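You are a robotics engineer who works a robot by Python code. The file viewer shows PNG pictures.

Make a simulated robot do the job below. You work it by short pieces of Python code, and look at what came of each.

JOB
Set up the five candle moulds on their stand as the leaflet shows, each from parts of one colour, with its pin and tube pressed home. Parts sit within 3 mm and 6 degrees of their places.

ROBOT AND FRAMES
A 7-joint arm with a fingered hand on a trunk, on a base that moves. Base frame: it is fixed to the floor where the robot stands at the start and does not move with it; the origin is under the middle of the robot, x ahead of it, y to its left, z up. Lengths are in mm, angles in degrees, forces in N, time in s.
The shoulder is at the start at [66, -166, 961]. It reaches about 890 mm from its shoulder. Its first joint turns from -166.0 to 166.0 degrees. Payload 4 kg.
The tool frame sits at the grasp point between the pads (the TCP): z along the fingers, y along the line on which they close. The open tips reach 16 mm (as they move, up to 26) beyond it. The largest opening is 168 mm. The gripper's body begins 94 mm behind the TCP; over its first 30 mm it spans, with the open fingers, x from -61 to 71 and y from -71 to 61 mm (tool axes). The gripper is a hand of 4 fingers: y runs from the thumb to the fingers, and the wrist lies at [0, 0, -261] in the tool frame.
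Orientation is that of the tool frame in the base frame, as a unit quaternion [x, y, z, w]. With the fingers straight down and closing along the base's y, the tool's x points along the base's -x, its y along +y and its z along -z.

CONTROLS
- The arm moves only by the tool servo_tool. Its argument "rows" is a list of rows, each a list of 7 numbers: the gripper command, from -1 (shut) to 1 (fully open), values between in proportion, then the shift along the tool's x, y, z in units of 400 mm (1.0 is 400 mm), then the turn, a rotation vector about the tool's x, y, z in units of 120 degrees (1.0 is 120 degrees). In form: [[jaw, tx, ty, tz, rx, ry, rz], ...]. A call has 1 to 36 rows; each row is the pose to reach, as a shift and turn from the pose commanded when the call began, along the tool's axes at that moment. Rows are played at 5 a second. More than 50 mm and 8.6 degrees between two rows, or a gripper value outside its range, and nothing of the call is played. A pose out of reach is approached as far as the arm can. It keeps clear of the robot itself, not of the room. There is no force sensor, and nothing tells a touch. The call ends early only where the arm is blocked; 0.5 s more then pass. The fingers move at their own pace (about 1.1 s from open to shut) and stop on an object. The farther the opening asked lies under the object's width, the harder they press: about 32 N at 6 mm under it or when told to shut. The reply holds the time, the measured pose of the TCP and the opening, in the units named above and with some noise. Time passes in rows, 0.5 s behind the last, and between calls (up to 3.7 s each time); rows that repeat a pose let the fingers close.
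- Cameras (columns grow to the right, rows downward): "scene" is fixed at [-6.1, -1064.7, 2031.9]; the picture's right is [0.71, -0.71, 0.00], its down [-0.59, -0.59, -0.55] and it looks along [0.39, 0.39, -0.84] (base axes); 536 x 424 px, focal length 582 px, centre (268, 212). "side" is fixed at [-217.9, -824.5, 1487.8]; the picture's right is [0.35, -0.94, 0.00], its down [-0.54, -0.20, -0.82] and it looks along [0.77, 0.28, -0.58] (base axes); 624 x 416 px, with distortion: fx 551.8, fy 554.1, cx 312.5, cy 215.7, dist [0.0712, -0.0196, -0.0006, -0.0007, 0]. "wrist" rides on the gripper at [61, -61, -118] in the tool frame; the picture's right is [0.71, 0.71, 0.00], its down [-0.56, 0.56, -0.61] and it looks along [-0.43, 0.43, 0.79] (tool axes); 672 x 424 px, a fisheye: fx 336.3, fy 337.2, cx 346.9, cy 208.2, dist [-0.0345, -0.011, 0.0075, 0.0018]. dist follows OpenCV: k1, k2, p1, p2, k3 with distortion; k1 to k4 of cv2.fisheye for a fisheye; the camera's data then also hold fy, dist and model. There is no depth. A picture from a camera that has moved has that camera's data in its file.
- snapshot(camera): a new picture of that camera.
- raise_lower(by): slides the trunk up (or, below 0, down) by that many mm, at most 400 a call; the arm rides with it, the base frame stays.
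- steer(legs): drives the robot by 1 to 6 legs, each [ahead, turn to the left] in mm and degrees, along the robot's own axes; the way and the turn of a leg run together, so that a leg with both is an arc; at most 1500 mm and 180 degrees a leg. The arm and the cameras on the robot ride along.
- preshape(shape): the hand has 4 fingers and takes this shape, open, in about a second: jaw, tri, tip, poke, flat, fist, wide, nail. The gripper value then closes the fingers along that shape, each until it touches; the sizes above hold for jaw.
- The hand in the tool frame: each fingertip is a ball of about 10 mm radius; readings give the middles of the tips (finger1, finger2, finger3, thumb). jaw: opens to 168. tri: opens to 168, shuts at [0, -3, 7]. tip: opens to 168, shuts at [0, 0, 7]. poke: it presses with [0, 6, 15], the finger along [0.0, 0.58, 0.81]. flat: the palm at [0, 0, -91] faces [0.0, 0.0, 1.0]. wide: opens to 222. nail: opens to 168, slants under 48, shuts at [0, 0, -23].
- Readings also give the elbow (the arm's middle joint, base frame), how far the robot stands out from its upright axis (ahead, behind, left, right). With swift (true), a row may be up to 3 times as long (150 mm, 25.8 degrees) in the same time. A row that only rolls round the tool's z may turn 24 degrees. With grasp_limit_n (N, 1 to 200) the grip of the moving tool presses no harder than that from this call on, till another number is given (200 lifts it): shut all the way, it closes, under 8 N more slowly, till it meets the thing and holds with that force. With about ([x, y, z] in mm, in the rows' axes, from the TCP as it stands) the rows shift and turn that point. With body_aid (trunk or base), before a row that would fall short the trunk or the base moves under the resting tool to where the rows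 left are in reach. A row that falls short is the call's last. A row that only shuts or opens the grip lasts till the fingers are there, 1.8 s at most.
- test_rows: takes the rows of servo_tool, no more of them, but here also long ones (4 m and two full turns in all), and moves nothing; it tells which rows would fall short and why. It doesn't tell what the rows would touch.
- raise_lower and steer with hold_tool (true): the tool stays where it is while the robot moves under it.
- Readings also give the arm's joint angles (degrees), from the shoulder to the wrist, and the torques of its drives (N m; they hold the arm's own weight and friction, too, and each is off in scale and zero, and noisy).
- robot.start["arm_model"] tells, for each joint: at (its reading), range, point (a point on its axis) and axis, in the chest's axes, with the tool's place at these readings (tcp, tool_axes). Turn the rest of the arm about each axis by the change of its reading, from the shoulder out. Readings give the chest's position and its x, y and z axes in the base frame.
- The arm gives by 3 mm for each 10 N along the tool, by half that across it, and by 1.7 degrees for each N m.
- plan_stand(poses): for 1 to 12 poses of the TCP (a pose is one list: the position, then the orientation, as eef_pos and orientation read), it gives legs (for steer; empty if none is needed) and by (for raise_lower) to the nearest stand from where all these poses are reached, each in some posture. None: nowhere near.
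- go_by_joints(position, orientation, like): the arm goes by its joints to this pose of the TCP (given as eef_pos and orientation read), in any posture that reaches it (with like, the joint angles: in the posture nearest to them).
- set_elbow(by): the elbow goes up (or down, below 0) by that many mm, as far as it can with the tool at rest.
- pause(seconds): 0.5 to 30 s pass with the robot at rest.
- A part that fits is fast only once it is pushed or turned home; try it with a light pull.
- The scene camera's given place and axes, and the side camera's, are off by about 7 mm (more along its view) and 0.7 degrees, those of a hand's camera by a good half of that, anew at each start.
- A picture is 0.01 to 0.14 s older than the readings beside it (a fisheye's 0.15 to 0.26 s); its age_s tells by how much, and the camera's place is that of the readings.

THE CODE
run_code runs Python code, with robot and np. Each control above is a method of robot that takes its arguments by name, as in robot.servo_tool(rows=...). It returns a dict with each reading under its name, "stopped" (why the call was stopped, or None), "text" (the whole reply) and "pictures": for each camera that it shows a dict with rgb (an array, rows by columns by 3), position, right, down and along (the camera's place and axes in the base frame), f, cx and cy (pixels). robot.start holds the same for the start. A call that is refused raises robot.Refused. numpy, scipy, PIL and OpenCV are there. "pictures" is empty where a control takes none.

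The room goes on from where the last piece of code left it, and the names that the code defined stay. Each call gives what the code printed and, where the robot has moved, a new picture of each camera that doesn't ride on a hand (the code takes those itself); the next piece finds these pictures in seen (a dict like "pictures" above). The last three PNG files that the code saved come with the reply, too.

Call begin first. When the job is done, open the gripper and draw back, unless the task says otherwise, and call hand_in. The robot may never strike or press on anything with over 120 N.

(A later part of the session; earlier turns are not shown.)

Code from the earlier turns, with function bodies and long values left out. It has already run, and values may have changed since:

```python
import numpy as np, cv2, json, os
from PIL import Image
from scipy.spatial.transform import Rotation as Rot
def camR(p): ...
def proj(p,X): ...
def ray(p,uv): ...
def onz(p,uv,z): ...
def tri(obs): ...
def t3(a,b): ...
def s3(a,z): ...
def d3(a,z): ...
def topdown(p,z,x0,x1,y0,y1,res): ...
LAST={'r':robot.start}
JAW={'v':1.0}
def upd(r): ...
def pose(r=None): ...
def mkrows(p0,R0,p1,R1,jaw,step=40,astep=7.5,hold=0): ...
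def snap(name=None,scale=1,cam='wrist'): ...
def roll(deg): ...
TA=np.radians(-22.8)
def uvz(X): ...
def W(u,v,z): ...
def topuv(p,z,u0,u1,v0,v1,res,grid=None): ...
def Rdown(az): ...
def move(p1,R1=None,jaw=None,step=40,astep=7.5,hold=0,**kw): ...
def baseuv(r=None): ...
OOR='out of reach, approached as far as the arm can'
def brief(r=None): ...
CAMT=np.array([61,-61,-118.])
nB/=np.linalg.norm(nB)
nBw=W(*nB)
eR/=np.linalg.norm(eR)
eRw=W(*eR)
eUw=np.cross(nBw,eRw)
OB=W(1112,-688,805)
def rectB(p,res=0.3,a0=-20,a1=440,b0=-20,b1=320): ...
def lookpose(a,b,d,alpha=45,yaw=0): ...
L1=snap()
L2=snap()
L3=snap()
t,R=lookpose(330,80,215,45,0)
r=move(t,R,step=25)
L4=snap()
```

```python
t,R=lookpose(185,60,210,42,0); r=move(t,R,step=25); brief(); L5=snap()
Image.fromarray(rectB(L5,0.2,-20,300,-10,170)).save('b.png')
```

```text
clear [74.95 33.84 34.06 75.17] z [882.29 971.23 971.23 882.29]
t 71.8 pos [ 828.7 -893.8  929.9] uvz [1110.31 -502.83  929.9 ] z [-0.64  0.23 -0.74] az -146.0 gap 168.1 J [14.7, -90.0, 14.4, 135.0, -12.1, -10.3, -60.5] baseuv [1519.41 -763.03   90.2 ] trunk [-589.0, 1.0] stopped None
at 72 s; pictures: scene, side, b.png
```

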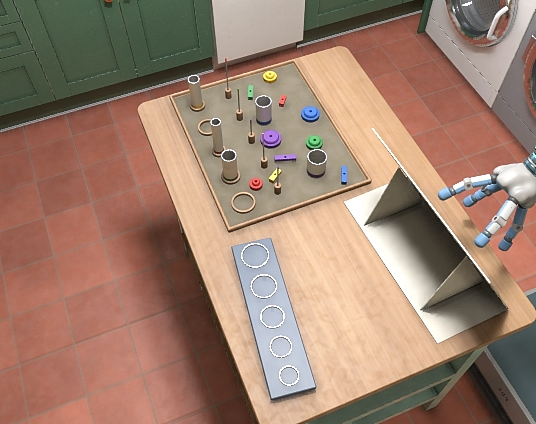

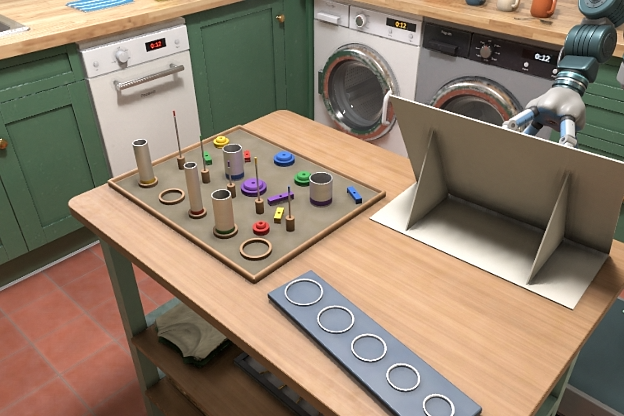

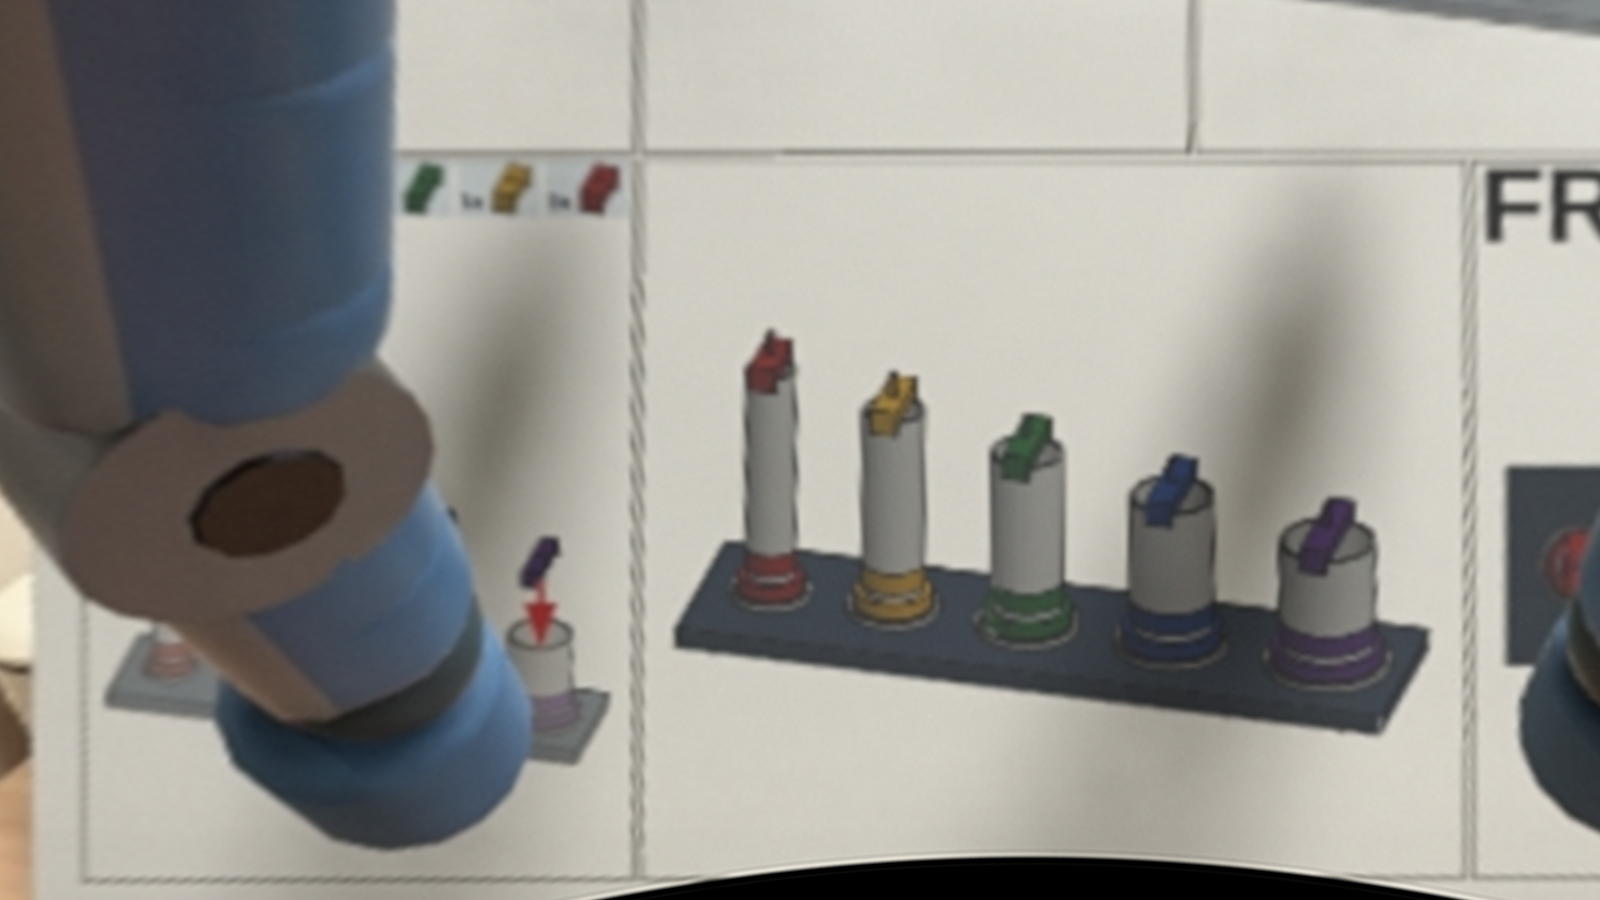

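```python
p0,R0=pose()
r=move(W(1180,-380,1060),Rot.from_rotvec((Rdown(205)*R0.inv()).as_rotvec()*0.5)*R0); brief()
r=move(W(1290,-380,1130),Rdown(205)); brief(); print(r['stands out'])
r=upd(robot.steer(legs=[[400,0]])); brief()
p=snap()
Image.fromarray(p['rgb'][::-1,::-1]).resize((1680,1060),Image.LANCZOS).save('a.png')
```

```text
t 73.3 pos [ 941.3 -807.6 1061.7] uvz [1180.71 -379.73 1061.7 ] z [-0.34  0.12 -0.93] az -152.7 gap 168.1 J [14.5, -67.9, 3.5, 105.9, -22.0, 52.0, -64.8] baseuv [1519.45 -763.12   90.2 ] trunk [-589.0, 1.0] stopped None 
t 74.7 pos [1040.6 -849.4 1130.5] uvz [1288.45 -379.78 1130.5 ] z [ 0.  0. -1.] az -155.3 gap 168.1 J [11.4, -69.1, -4.0, 96.9, 1.0, 86.9, -80.7] baseuv [1519.41 -763.03   90.2 ] trunk [-589.0, 1.0] stopped None 
[472.0, 260.0, 309.0, 267.0]
t 77.4 pos [1194.5 -479.2 1128.8] uvz [1286.86   21.13 1128.8 ] z [ 0.  0. -1.] az -155.1 gap 168.1 J [11.3, -69.3, -4.0, 96.9, 2.4, 86.9, -81.7] baseuv [1514.58 -365.76   90.3 ] trunk [-589.0, 1.0] stopped None
at 77 s; pictures: scene, side, a.png
```

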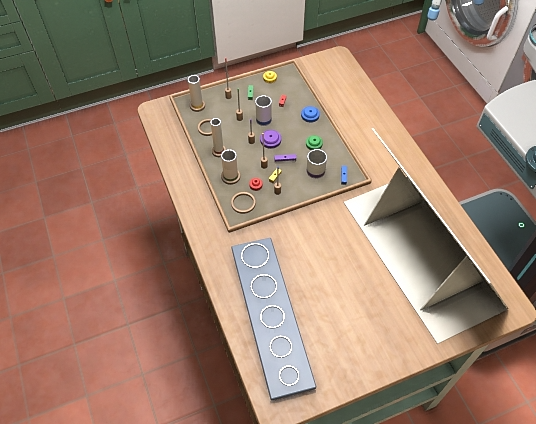

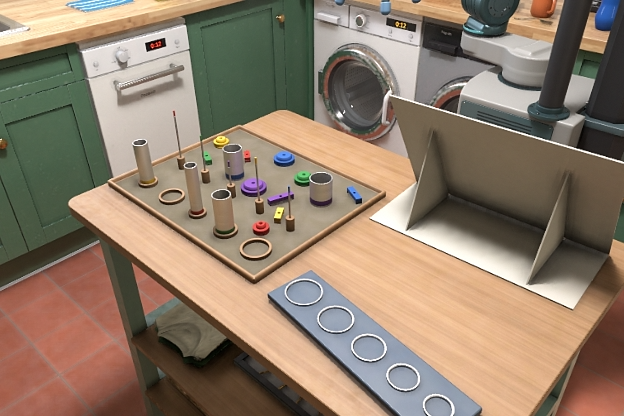

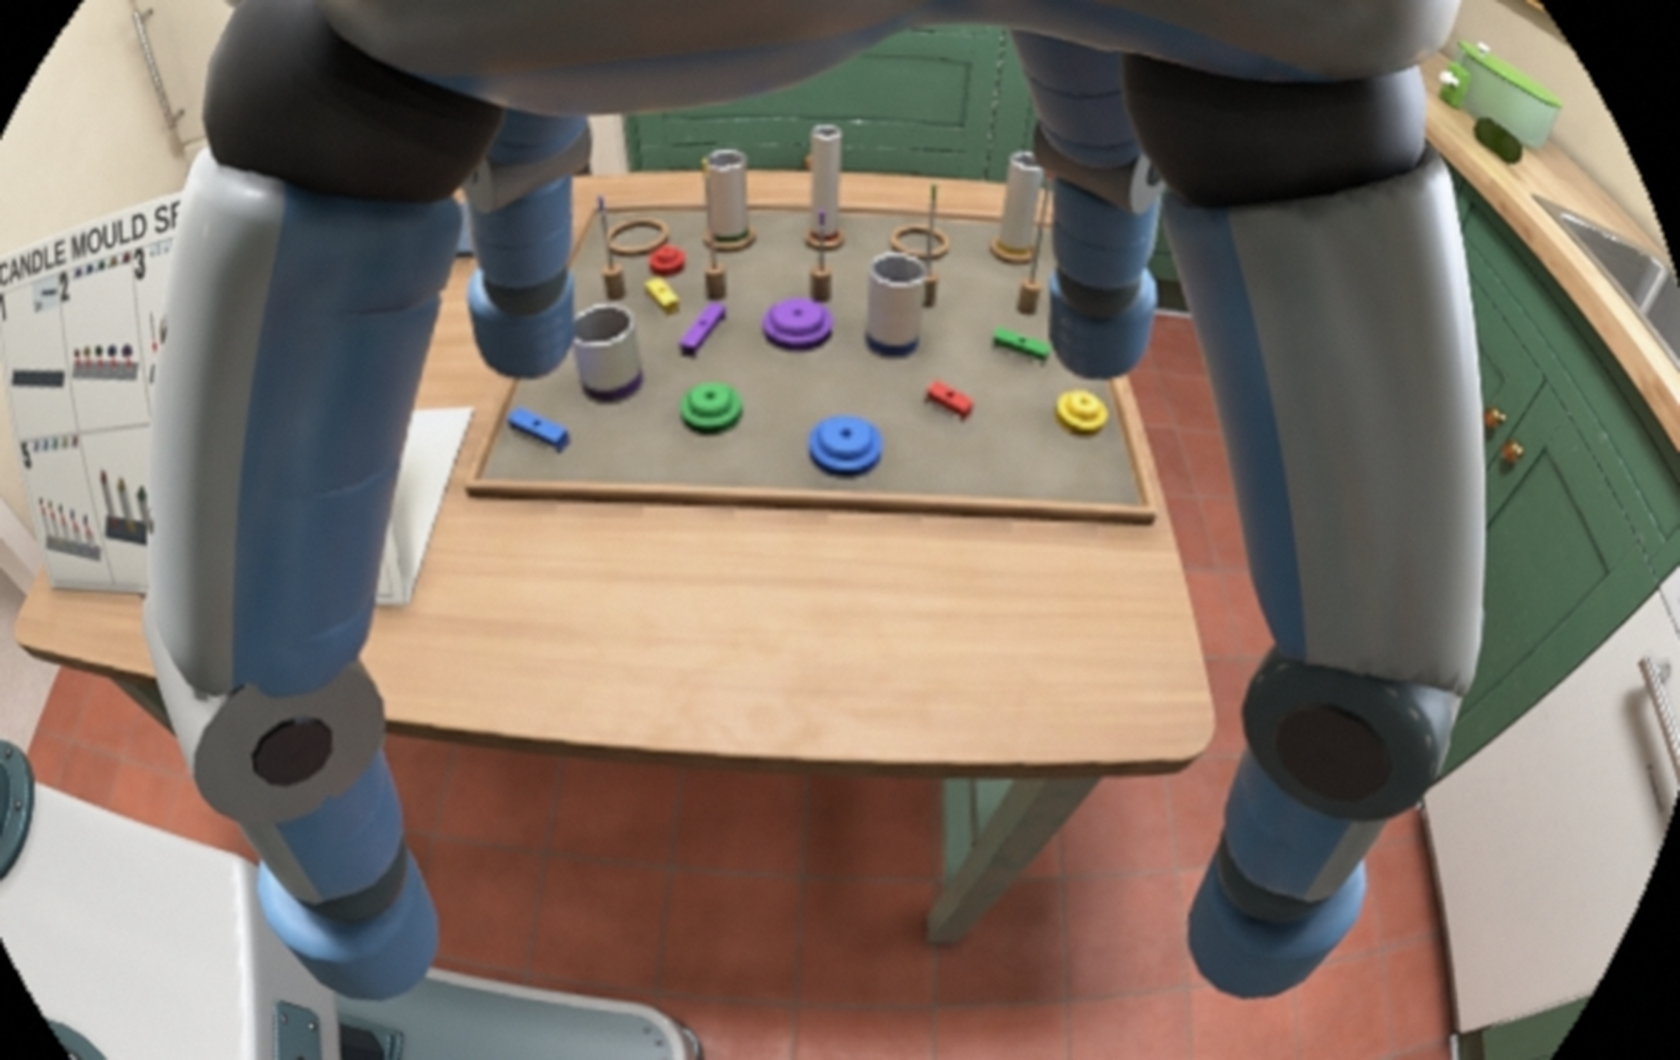

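```python
def fl(a,s=2.5): return (671-((a[0]+.5)/s-.5),423-((a[1]+.5)/s-.5))
print('toe kick',uvz(onz(p,fl((1456,1050)),0)),'leg',uvz(onz(p,fl((945,943)),0)),'dw bottom',uvz(onz(p,fl((1462,1030)),100)))
print('bbase',uvz(onz(p,fl((846,434)),825)),'gbase',uvz(onz(p,fl((711,395)),825)),'ybase',uvz(onz(p,fl((1083,402)),825)))
b=baseuv()
r=upd(robot.steer(legs=[[330-b[1],0],[300*np.pi/2,180-b[2]]])); brief()
p=snap('a.png',1.5)
```

```text
toe kick [1479.42 1161.42    0.  ] leg [1149.03  214.67    0.  ] dw bottom [1439.49 1089.17  100.  ]
bbase [950.73  30.49 825.  ] gbase [913.9  -71.03 825.  ] ybase [902.26 213.85 825.  ]
t 85.3 pos [ 909.2   56.3 1130.2] uvz [ 816.34  404.23 1130.2 ] z [-0.  0. -1.] az -65.5 gap 168.1 J [11.2, -69.4, -4.0, 97.0, 2.8, 86.9, -82.0] baseuv [1205.48  627.36  179.8 ] trunk [-589.0, 1.0] stopped None
at 85 s; pictures: scene, side, a.png
```

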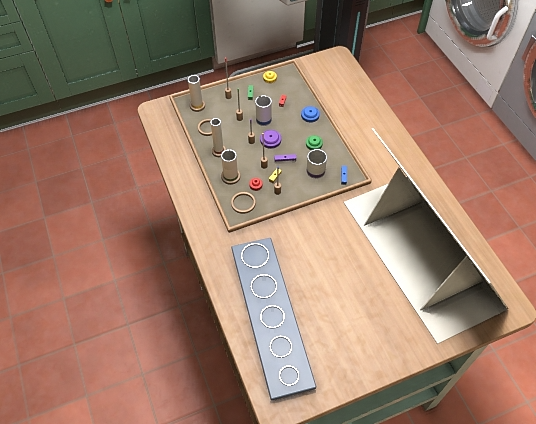

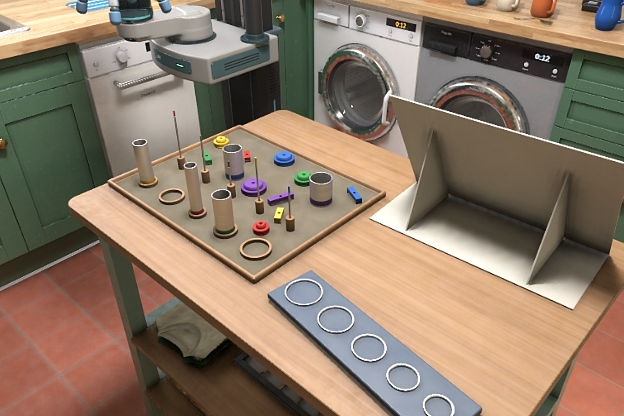

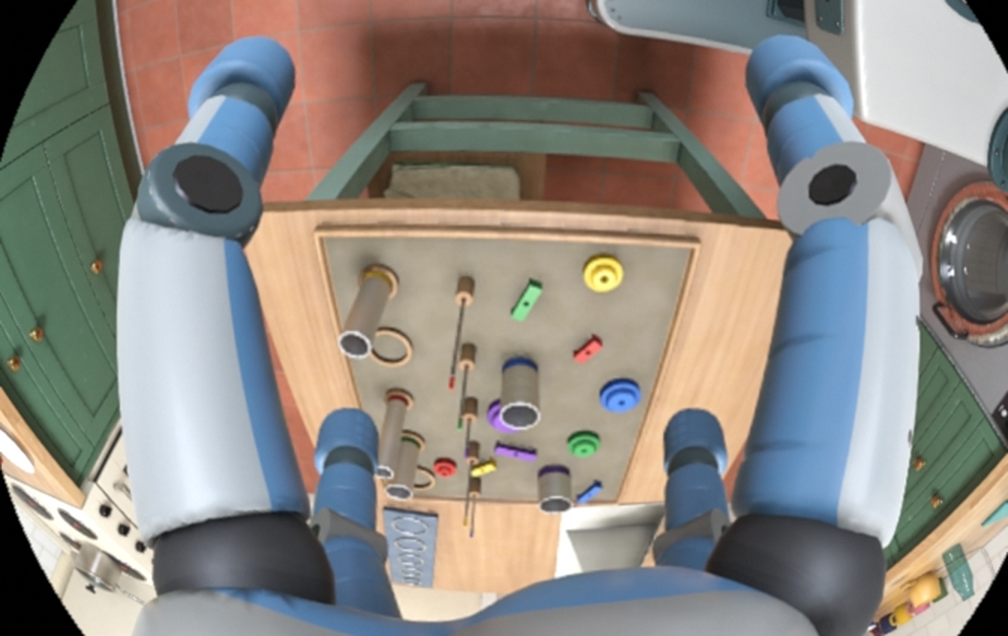

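```python
print('legs',uvz(onz(p,(420/1.5,85/1.5),0)),uvz(onz(p,(645/1.5,92/1.5),0)))
b=baseuv()
r=upd(robot.steer(legs=[[b[0]-400,0],[300*np.pi/2,270-b[2]]])); brief()
b=baseuv()
r=upd(robot.steer(legs=[[b[1]+100,0]])); brief()
b=baseuv()
r=upd(robot.steer(legs=[[0,(0-b[2]+180)%360-180]])); brief()
p=snap('a.png',1.5)
```

```text
legs [568.32 222.65   0.  ] [1133.15  230.66    0.  ]
t 93.9 pos [ 270.2 -178.  1129.6] uvz [ 318.07  -59.38 1129.6 ] z [ 0. -0. -1.] az 24.7 gap 168.1 J [11.2, -69.4, -4.0, 97.0, 2.8, 86.9, -82.0] baseuv [ 91.45 325.14 -90.1 ] trunk [-589.0, 1.0] stopped None 
t 96.6 pos [ 108.8 -572.4 1130. ] uvz [ 322.11 -485.51 1130.  ] z [ 0. -0. -1.] az 24.9 gap 168.1 J [11.2, -69.3, -4.0, 96.9, 2.7, 87.0, -81.9] baseuv [ 95.42 -98.74 -89.8 ] trunk [-589.0, 1.0] stopped None 
t 100.8 pos [ 492.8  -63.  1129.7] uvz [ 478.71  132.89 1129.7 ] z [ 0.  0. -1.] az 115.4 gap 168.1 J [11.1, -69.3, -4.0, 96.9, 3.0, 86.9, -82.2] baseuv [  93.67 -100.78    0.6 ] trunk [-589.0, 1.0] stopped None
at 101 s; pictures: scene, side, a.png
```

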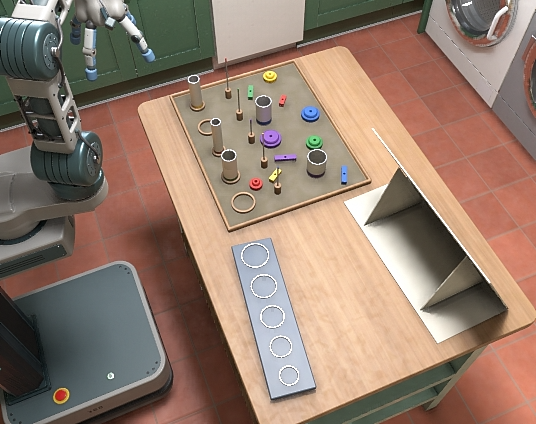

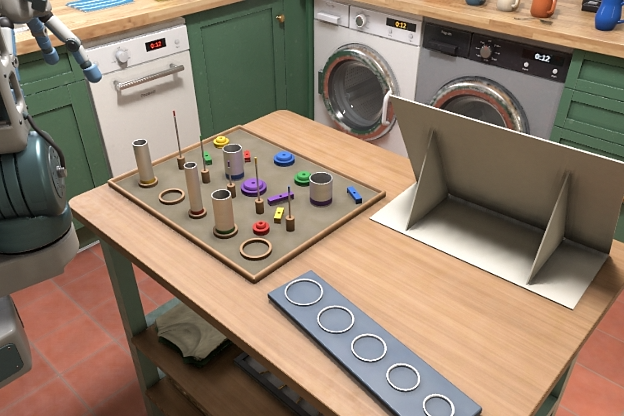

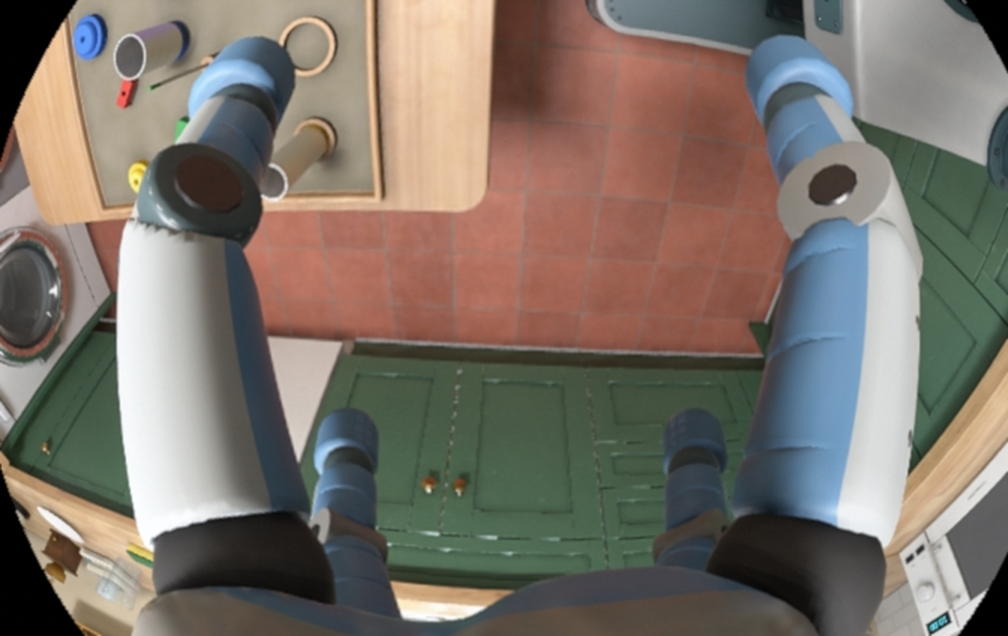

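```python
r=upd(robot.steer(legs=[[158,-0.6]])); brief(); print(r['text'])
def q(R): return [float(x) for x in R.as_quat()]
def fl3(p): return [float(x) for x in p]
poses=[fl3(W(*a))+q(Rdown(az)) for a,az in [((896,205,815),45),((946,25,815),22),((937,-207,812),10),((594,-642,825),-40),((594,-642,1080),-40),((662,0,1050),22),((755,177,1000),40)]]
print(robot.plan_stand(poses=poses)['text'])
```

```text
t 102.6 pos [ 640.1 -128.1 1128.9] uvz [ 639.73  129.96 1128.9 ] z [ 0. -0. -1.] az 114.8 gap 168.1 J [11.1, -69.3, -4.0, 96.9, 2.8, 86.9, -82.0] baseuv [253.29 -99.09   0.3 ] trunk [-589.0, 1.0] stopped None 
time: 102.6
eef_pos: [640.1, -128.1, 1128.9]
orientation: [-0.215, 0.977, -0.001, 0.002]
finger_gap: 168.1
shape: jaw
fingertips: [[93.4, -0.5, 6.7], [0.0, 92.8, 7.6], [-92.4, -0.1, 6.8], [-0.4, -93.0, 6.6]]
joint angles: [11.1, -69.3, -4.0, 96.9, 2.8, 86.9, -82.0]
joint torques: [-0.3, 0.6, -7.99, -6.67, 0.16, 0.02, 0.06]
elbow: [405.4, -297.0, 1367.5]
trunk travel left (down, up): [-589.0, 1.0]
robot x, y, heading: [195.1, -189.5, -22.5]
stands out: [472.0, 263.0, 309.0, 267.0]
chest position: [194.2, -188.9, 1105.6]
chest axes: [[0.9233, -0.3841, 0.0002], [0.3841, 0.9233, -0.0001], [-0.0002, 0.0002, 1.0]]
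legs: [[0.0, -90.0], [75.0, 0.0], [0.0, 90.0]]
by: 0.0
at 103 s; pictures: scene, side
```

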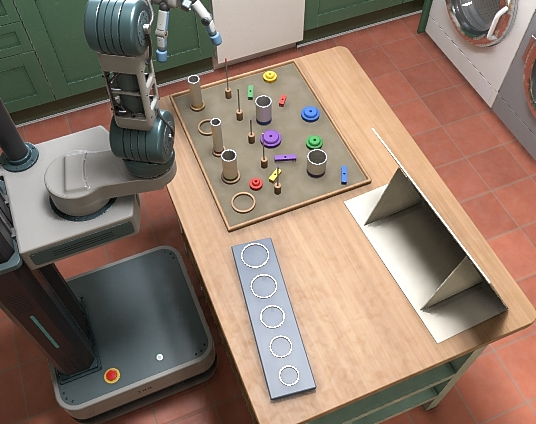

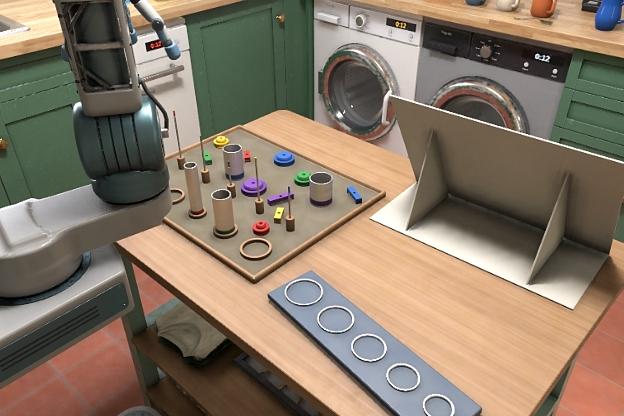

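```python
for a,az in [((896,205,815),45),((946,25,815),22),((937,-207,812),10),((594,-642,825),-40),((594,-642,1080),-40),((594,-642,1045),-40),((594,-642,1020),-40),((662,0,1050),22),((755,177,1000),40),((896,205,950),45),((946,25,950),22)]:
    print(a,robot.plan_stand(poses=[fl3(W(*a))+q(Rdown(az))])['text'].replace('\n',' '))
```

```text
(896, 205, 815) legs: [[0.0, -90.0], [-75.0, 0.0], [0.0, 90.0]] by: 0.0
(946, 25, 815) legs: [] by: 0.0
(937, -207, 812) legs: [] by: 0.0
(594, -642, 825) legs: [[0.0, -90.0], [75.0, 0.0], [0.0, 90.0]] by: 0.0
(594, -642, 1080) legs: [[0.0, -90.0], [150.0, 0.0], [0.0, 90.0]] by: 0.0
(594, -642, 1045) legs: [[0.0, -90.0], [150.0, 0.0], [0.0, 90.0]] by: 0.0
(594, -642, 1020) legs: [[0.0, -90.0], [150.0, 0.0], [0.0, 90.0]] by: 0.0
(662, 0, 1050) legs: [] by: 0.0
(755, 177, 1000) legs: [] by: 0.0
(896, 205, 950) legs: [[0.0, -90.0], [-150.0, 0.0], [0.0, 90.0]] by: 0.0
(946, 25, 950) legs: [[0.0, -90.0], [-75.0, 0.0], [0.0, 90.0]] by: 0.0
at 103 s; pictures: scene, side
```

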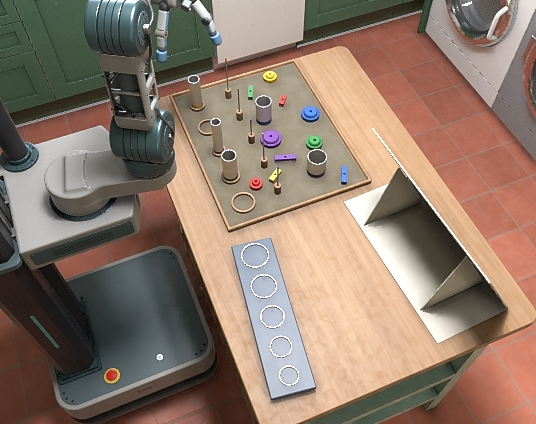

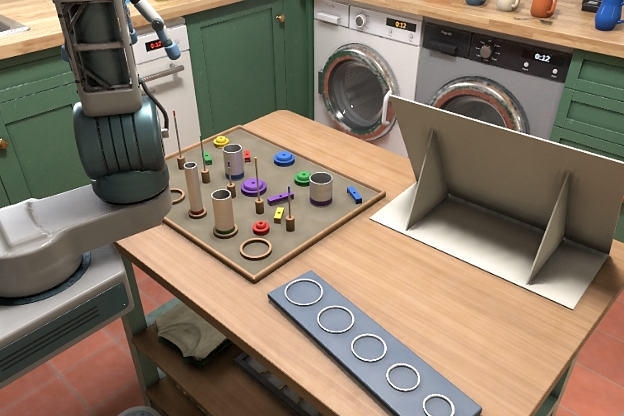

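```python
def test(p1,R1,n=None):
    p0,R0=pose()
    rows=mkrows(p0,R0,p1,R1,1,60,15)
    return robot.test_rows(rows=rows)
for a,az in [((896,205,815),65),((946,25,815),45),((937,-207,812),45),((594,-642,825),0),((594,-642,1080),0),((594,-642,1045),0),((594,-642,1020),0),((896,205,950),65),((946,25,950),45)]:
    print(a,test(W(*a),Rdown(az))['text'].replace('\n',' | '))
```

```text
(896, 205, 815) every row is in reach | fingertips at the last pose, as now bent (base frame): [[821.0, -120.0, 809.0], [944.0, -75.0, 809.0], [989.0, -198.0, 808.0], [866.0, -243.0, 809.0]]
(946, 25, 815) every row is in reach | fingertips at the last pose, as now bent (base frame): [[815.0, -279.0, 809.0], [947.0, -279.0, 808.0], [947.0, -410.0, 808.0], [815.0, -410.0, 809.0]]
(937, -207, 812) every row is in reach | fingertips at the last pose, as now bent (base frame): [[717.0, -489.0, 806.0], [849.0, -489.0, 805.0], [849.0, -620.0, 805.0], [717.0, -620.0, 806.0]]
(594, -642, 825) every row is in reach | fingertips at the last pose, as now bent (base frame): [[298.0, -730.0, 819.0], [391.0, -823.0, 819.0], [298.0, -916.0, 819.0], [205.0, -822.0, 819.0]]
(594, -642, 1080) every row is in reach | fingertips at the last pose, as now bent (base frame): [[298.0, -730.0, 1074.0], [391.0, -823.0, 1074.0], [298.0, -916.0, 1074.0], [205.0, -823.0, 1074.0]]
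(594, -642, 1045) every row is in reach | fingertips at the last pose, as now bent (base frame): [[298.0, -730.0, 1039.0], [391.0, -823.0, 1039.0], [298.0, -916.0, 1039.0], [205.0, -823.0, 1039.0]]
(594, -642, 1020) every row is in reach | fingertips at the last pose, as now bent (base frame): [[298.0, -730.0, 1014.0], [391.0, -823.0, 1014.0], [298.0, -916.0, 1014.0], [205.0, -822.0, 1014.0]]
(896, 205, 950) every row is in reach | fingertips at the last pose, as now bent (base frame): [[821.0, -120.0, 944.0], [944.0, -75.0, 944.0], [989.0, -198.0, 943.0], [866.0, -243.0, 944.0]]
(946, 25, 950) every row is in reach | fingertips at the last pose, as now bent (base frame): [[816.0, -279.0, 944.0], [947.0, -279.0, 943.0], [947.0, -410.0, 943.0], [815.0, -410.0, 944.0]]
at 103 s; pictures: scene, side
```

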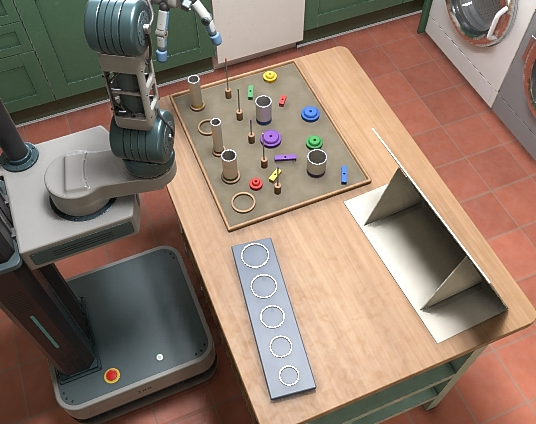

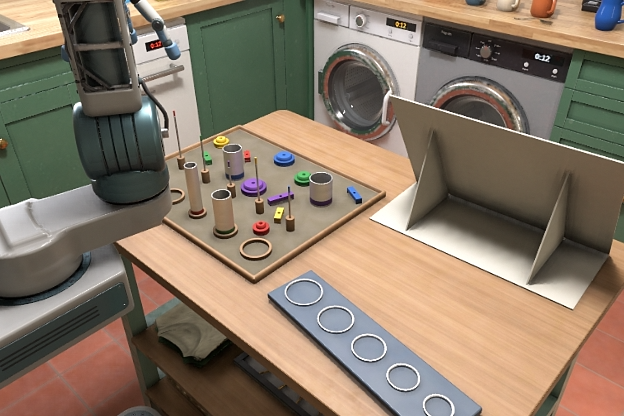

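```python
rs=[robot.pause(seconds=0.5) for i in range(8)]
print(np.array([r['eef_pos']+r['orientation']+r['joint torques'] for r in rs]).round(3).tolist())
ps=[snap() for i in range(5)]
for p in ps: print(p['position'],p['along'].tolist(),p['right'].tolist(),p['age_s'])
upd(rs[-1])
out=[]
for sh in ['jaw','tri','tip','nail']:
    r=upd(robot.preshape(shape=sh)); print(sh,'open',r['finger_gap'],r['fingertips'])
    row=[]
    for j in (-0.4,-0.7,-0.9,-1):
        r=upd(robot.servo_tool(rows=[[j,0,0,0,0,0,0]]*2)); print(sh,j,r['time'],r['finger_gap'],r['fingertips'],r['eef_pos'])
        if j in(-0.4,-1): row.append(snap()['rgb'])
    out.append(np.hstack(row))
Image.fromarray(np.vstack(out)).save('a.png')
```

```text
[[640.3, -128.4, 1128.8, -0.215, 0.977, -0.001, 0.002, -0.23, 0.6, -7.7, -7.05, 0.1, 0.08, 0.11], [640.3, -128.2, 1128.8, -0.215, 0.977, -0.001, 0.002, -0.06, 0.66, -7.68, -7.15, 0.08, 0.05, 0.11], [640.3, -128.2, 1128.8, -0.215, 0.977, -0.001, 0.002, -0.08, 0.69, -7.74, -7.06, 0.03, 0.05, 0.14], [640.3, -128.2, 1128.8, -0.215, 0.977, -0.001, 0.002, -0.12, 0.65, -7.47, -6.99, 0.04, 0.09, 0.1], [640.3, -128.2, 1128.8, -0.215, 0.977, -0.001, 0.002, -0.25, 0.5, -7.62, -7.2, 0.07, 0.09, 0.1], [640.3, -128.2, 1128.8, -0.215, 0.977, -0.001, 0.002, -0.11, 0.71, -7.8, -6.96, 0.08, 0.06, 0.07], [640.3, -128.2, 1128.8, -0.215, 0.977, -0.001, 0.002, -0.28, 0.76, -7.7, -6.97, 0.05, 0.06, 0.11], [640.3, -128.2, 1128.8, -0.215, 0.977, -0.001, 0.002, -0.27, 0.81, -7.79, -7.08, 0.07, 0.08, 0.04]]
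[ 609.2 -210.5 1248.6] [0.2152, 0.5758, -0.7888] [-0.9383, 0.346, -0.0034] 0.21
[ 609.2 -210.5 1248.6] [0.2152, 0.5758, -0.7888] [-0.9383, 0.346, -0.0034] 0.21
[ 609.2 -210.5 1248.6] [0.2152, 0.5758, -0.7888] [-0.9383, 0.346, -0.0034] 0.21
[ 609.2 -210.5 1248.6] [0.2152, 0.5758, -0.7888] [-0.9383, 0.346, -0.0034] 0.21
[ 609.2 -210.5 1248.6] [0.2152, 0.5758, -0.7888] [-0.9383, 0.346, -0.0034] 0.21
jaw open 168.1 [[93.4, -0.5, 6.7], [0.0, 92.8, 7.6], [-92.4, -0.1, 6.8], [-0.4, -93.0, 6.6]]
jaw -0.4 110.0 49.3 [[33.7, -0.4, 6.7], [0.2, 33.1, 6.6], [-33.1, 0.3, 5.7], [0.3, -33.5, 5.9]] [640.3, -128.2, 1128.8]
jaw -0.7 111.5 25.3 [[21.2, -0.2, 6.6], [0.1, 22.0, 6.9], [-20.9, 0.7, 5.9], [-0.2, -21.6, 6.9]] [640.3, -128.2, 1128.8]
jaw -0.9 112.8 12.4 [[8.9, -0.3, 4.5], [-0.9, 10.0, 4.7], [-9.3, 0.4, 3.1], [-0.3, -10.2, 3.1]] [640.3, -128.2, 1128.8]
jaw -1 114.0 0.2 [[9.0, -0.1, 8.3], [0.3, 8.9, 7.9], [-8.3, 0.3, 7.1], [0.5, -9.2, 6.5]] [640.3, -128.2, 1128.8]
tri open 166.6 [[87.5, 0.2, 8.5], [-0.3, 84.7, 9.4], [-83.2, -0.5, 11.7], [0.4, -87.6, 7.9]]
tri -0.4 117.5 49.5 [[33.7, 0.0, 7.4], [-0.1, 34.2, 6.7], [-34.2, -0.4, 7.6], [-0.7, -33.9, 6.7]] [640.3, -128.2, 1128.8]
tri -0.7 118.8 23.8 [[20.7, 0.2, 5.8], [0.9, 20.9, 7.3], [-22.4, 0.5, 6.0], [0.2, -20.6, 6.4]] [640.3, -128.2, 1128.8]
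tri -0.9 120.0 8.7 [[14.1, 0.0, 7.1], [-0.2, 13.2, 6.8], [-13.6, 0.1, 6.6], [0.2, -13.7, 7.5]] [640.3, -128.2, 1128.8]
tri -1 121.2 0.2 [[8.4, 0.4, 7.9], [-0.4, 7.5, 6.4], [-9.1, 0.2, 6.3], [-0.8, -8.0, 7.9]] [640.3, -128.2, 1128.8]
tip open 167.1 [[115.1, -0.1, -6.5], [-0.1, 83.9, 10.2], [-118.1, 0.2, -7.8], [-0.5, -87.0, 9.3]]
tip -0.4 124.5 49.6 [[123.9, -0.1, -12.6], [0.1, 33.2, 5.9], [-124.2, -0.2, -13.3], [0.6, -33.6, 6.7]] [640.3, -128.2, 1128.8]
tip -0.7 125.9 25.3 [[123.9, -0.1, -12.6], [-0.2, 21.3, 5.8], [-123.8, -0.1, -12.3], [0.5, -21.6, 6.9]] [640.3, -128.2, 1128.8]
tip -0.9 127.8 11.5 [[103.7, 0.5, 2.5], [-0.2, 6.0, 1.6], [-104.2, -0.3, 1.2], [-0.5, -7.6, 3.3]] [640.3, -128.2, 1128.8]
tip -1 129.2 0.2 [[114.3, 0.8, -4.8], [0.1, 7.0, 5.5], [-115.7, 0.6, -4.8], [-0.2, -4.9, 5.4]] [640.2, -128.2, 1128.8]
nail open 168.0 [[125.0, -0.5, -12.4], [0.1, 85.5, 9.9], [-122.5, 0.3, -11.9], [0.4, -87.3, 10.5]]
nail -0.4 132.8 50.5 [[122.2, -0.2, -11.7], [-0.1, 31.9, -19.2], [-123.6, 0.1, -10.7], [-0.3, -33.8, -19.6]] [640.3, -128.2, 1128.8]
nail -0.7 134.2 25.0 [[124.2, 0.2, -11.7], [0.3, 21.5, -23.7], [-123.7, 0.7, -12.1], [-0.3, -21.9, -23.7]] [640.3, -128.2, 1128.8]
nail -0.9 135.6 8.0 [[122.9, 0.0, -12.4], [0.6, 12.9, -24.7], [-124.4, 0.0, -11.6], [-0.2, -12.9, -22.7]] [640.3, -128.2, 1128.8]
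nail -1 136.7 0.0 [[114.7, 0.1, -3.2], [-0.1, 5.7, -25.4], [-114.8, 0.5, -5.2], [-0.1, -5.8, -25.5]] [640.3, -128.2, 1128.8]
at 137 s; pictures: scene, side, a.png
```

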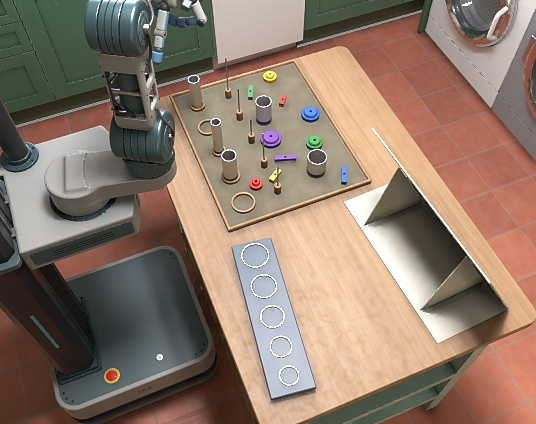

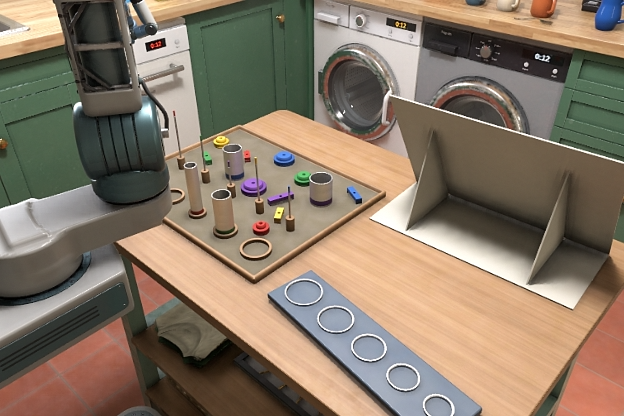

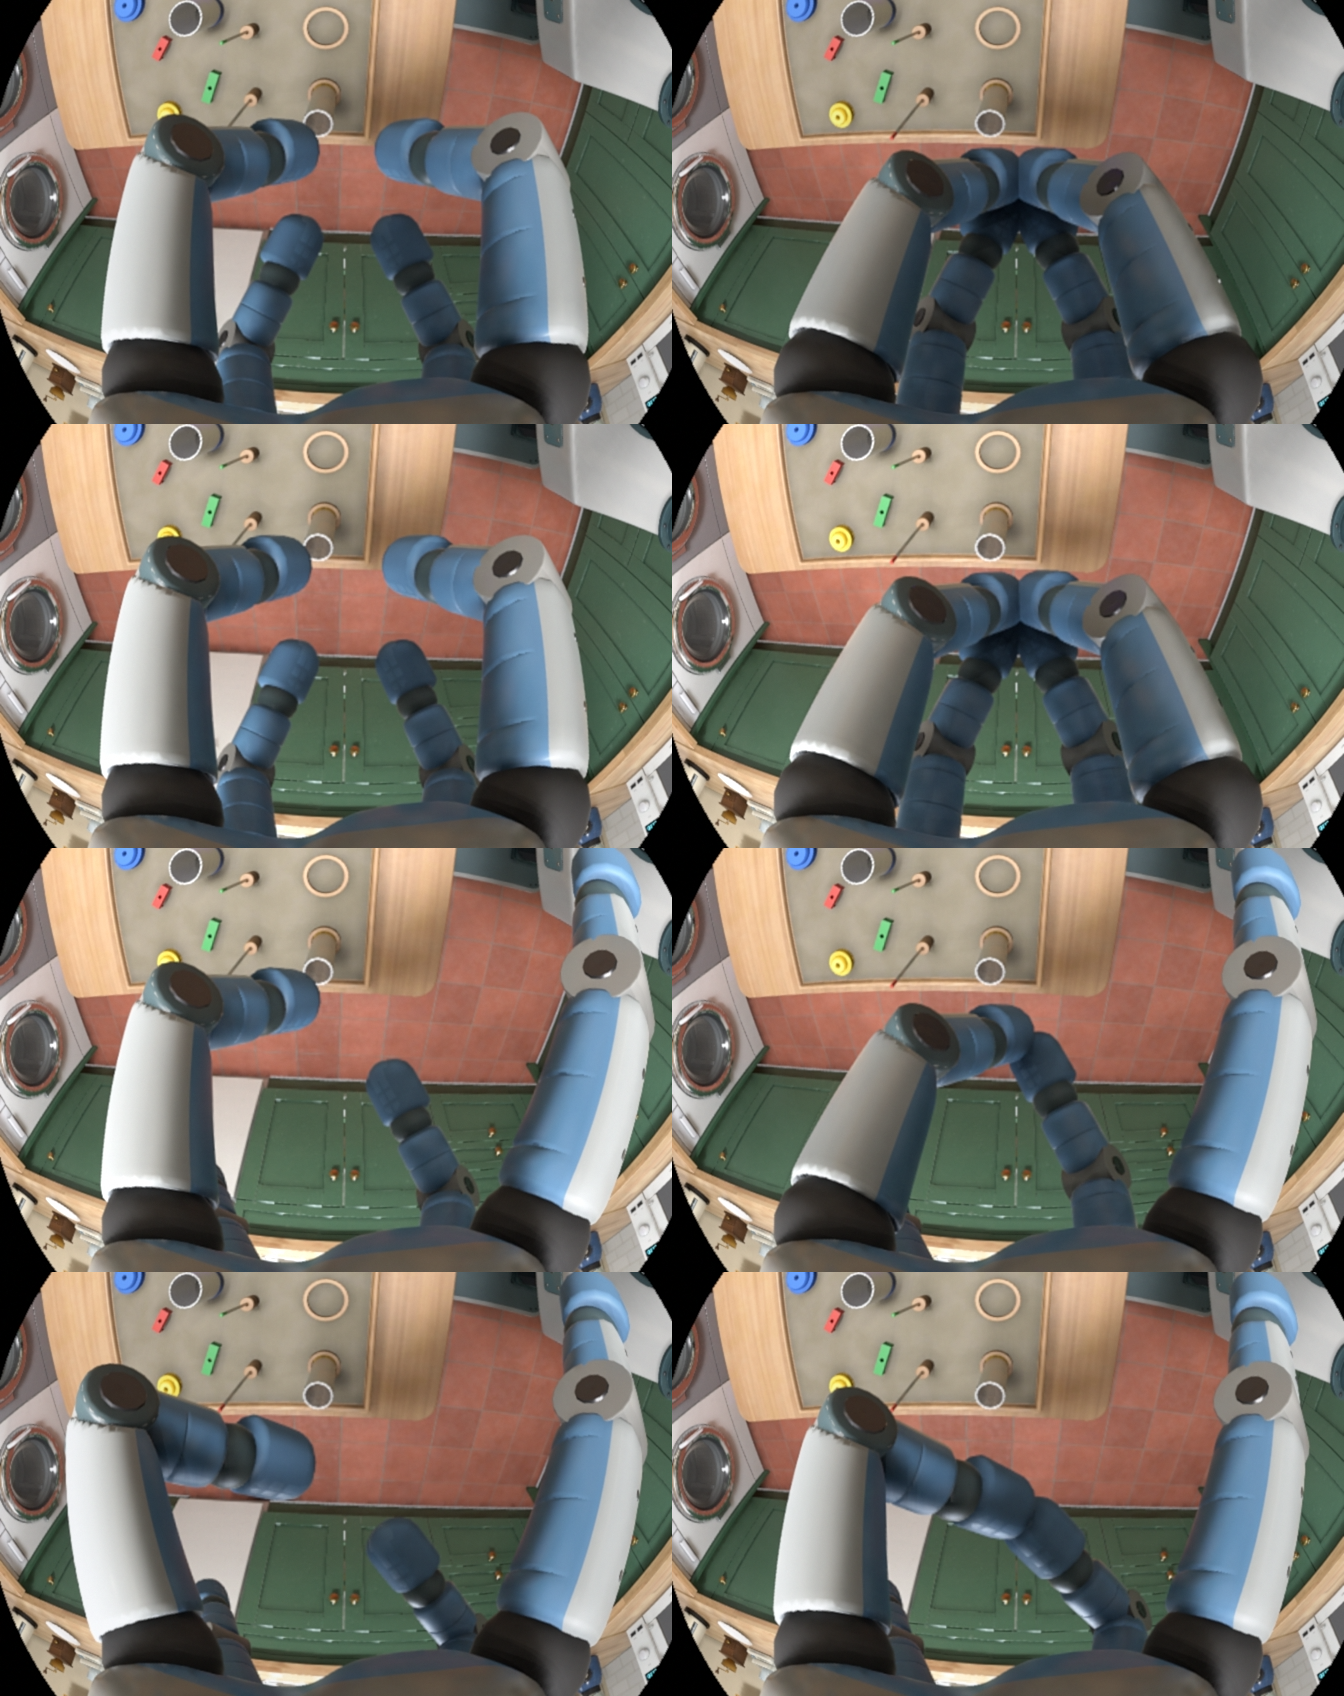

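```python
import pickle
TAD=np.degrees(TA)
def Rt(azt): return Rdown(azt+TAD)
def azt_of(R):
    y=R.as_matrix()[:,1]; return (np.degrees(np.arctan2(y[1],y[0]))-TAD+180)%360-180
def brief(r=None):
    r=r or LAST['r']
    p,R=pose(r); z=R.as_matrix()[:,2]
    print('t',r['time'],'uvz',uvz(p),'tilt',np.degrees(uvz(z)[:2]),'azt %.1f'%azt_of(R),'gap',r['finger_gap'],'J',r['joint angles'],'trunk',r['trunk travel left (down, up)'][1],r['stopped'] or '',r.get(OOR,''))
def go(u,v,z,azt=None,jaw=None,step=40,astep=7.5,hold=0,**kw):
    # straight move in the table frame, tool down; the roll never passes azt=180
    p0,R0=pose(); a0=azt_of(R0)
    if azt is None: azt=a0
    p1=W(u,v,z)
    if abs(azt-a0)>150:
        m=uvz((p0+p1)/2); r=move(W(*m),Rt((azt+a0)/2),jaw,step,astep,0,**kw)
        if r['stopped'] or OOR in r: return r
    r=move(p1,Rt(azt),jaw,step,astep,hold,**kw)
    if OOR in r: print('SHORT',r[OOR])
    return r
VIEWS=[]
def view(tag=''):
    r=upd(robot.pause(seconds=0.5)); p=snap(); p=dict(p); p['r']={k:v for k,v in r.items() if k not in('pictures','text')}; p['tag']=tag; p['id']=len(VIEWS); VIEWS.append(p); return p
r=upd(robot.preshape(shape='jaw')); JAW['v']=1
for (u,v,z,a) in [(740,20,1020,45),(740,-130,1010,45),(760,130,1020,45),(830,-130,1010,135),(830,60,1020,135),(830,120,1020,-45),(800,-40,1010,-45)]:
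    go(u,v,z,a); brief(); view('tray')
def sheet(ids,cols=2,name='a.png',s=1):
    ims=[VIEWS[i]['rgb'].copy() for i in ids]
    for i,im in zip(ids,ims): cv2.putText(im,str(i),(5,20),0,0.7,(255,255,0),2)
    while len(ims)%cols: ims.append(np.zeros_like(ims[0]))
    im=np.vstack([np.hstack(ims[i:i+cols]) for i in range(0,len(ims),cols)])
    if s!=1: im=cv2.resize(im,None,fx=s,fy=s,interpolation=cv2.INTER_CUBIC)
    Image.fromarray(im).save(name)
sheet(range(len(VIEWS)))
```

```text
t 140.8 uvz [ 740.49   19.8  1020.7 ] tilt [-0.2   0.16] azt 44.7 gap 167.6 J [19.4, -51.3, 2.0, 112.2, -0.4, 65.8, -12.2] trunk 1.0  
t 142.6 uvz [ 738.3 -130.6 1009.6] tilt [0.4  0.27] azt 45.5 gap 167.6 J [35.6, -47.4, -2.5, 119.5, -0.3, 62.7, -33.3] trunk 1.0  
t 145.0 uvz [ 763.01  129.82 1019.2 ] tilt [-0.36 -0.04] azt 44.6 gap 167.6 J [7.3, -47.9, 14.3, 96.9, -0.4, 69.1, -3.3] trunk 1.0  
t 148.6 uvz [ 828.04 -130.41 1011.9 ] tilt [ 0.13 -0.19] azt 135.2 gap 167.6 J [37.4, -47.4, 16.5, 95.7, 0.4, 67.7, -125.3] trunk 1.0  
t 150.8 uvz [ 830.88   59.97 1018.4 ] tilt [-0.19 -0.13] azt 134.9 gap 167.6 J [19.6, -50.0, 23.4, 84.2, 0.0, 72.8, -104.2] trunk 1.0  
t 157.0 uvz [ 828.99  118.4  1018.9 ] tilt [-0.06  0.1 ] azt -44.9 gap 167.6 J [-2.9, -27.4, 20.4, 88.4, -0.3, 71.2, 75.6] trunk 1.0  
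t 159.0 uvz [ 799.35  -40.5  1008.5 ] tilt [0.06 0.32] azt -44.9 gap 167.6 J [14.9, -31.3, 6.6, 109.1, -0.5, 64.0, 62.1] trunk 1.0
at 160 s; pictures: scene, side, a.png
```

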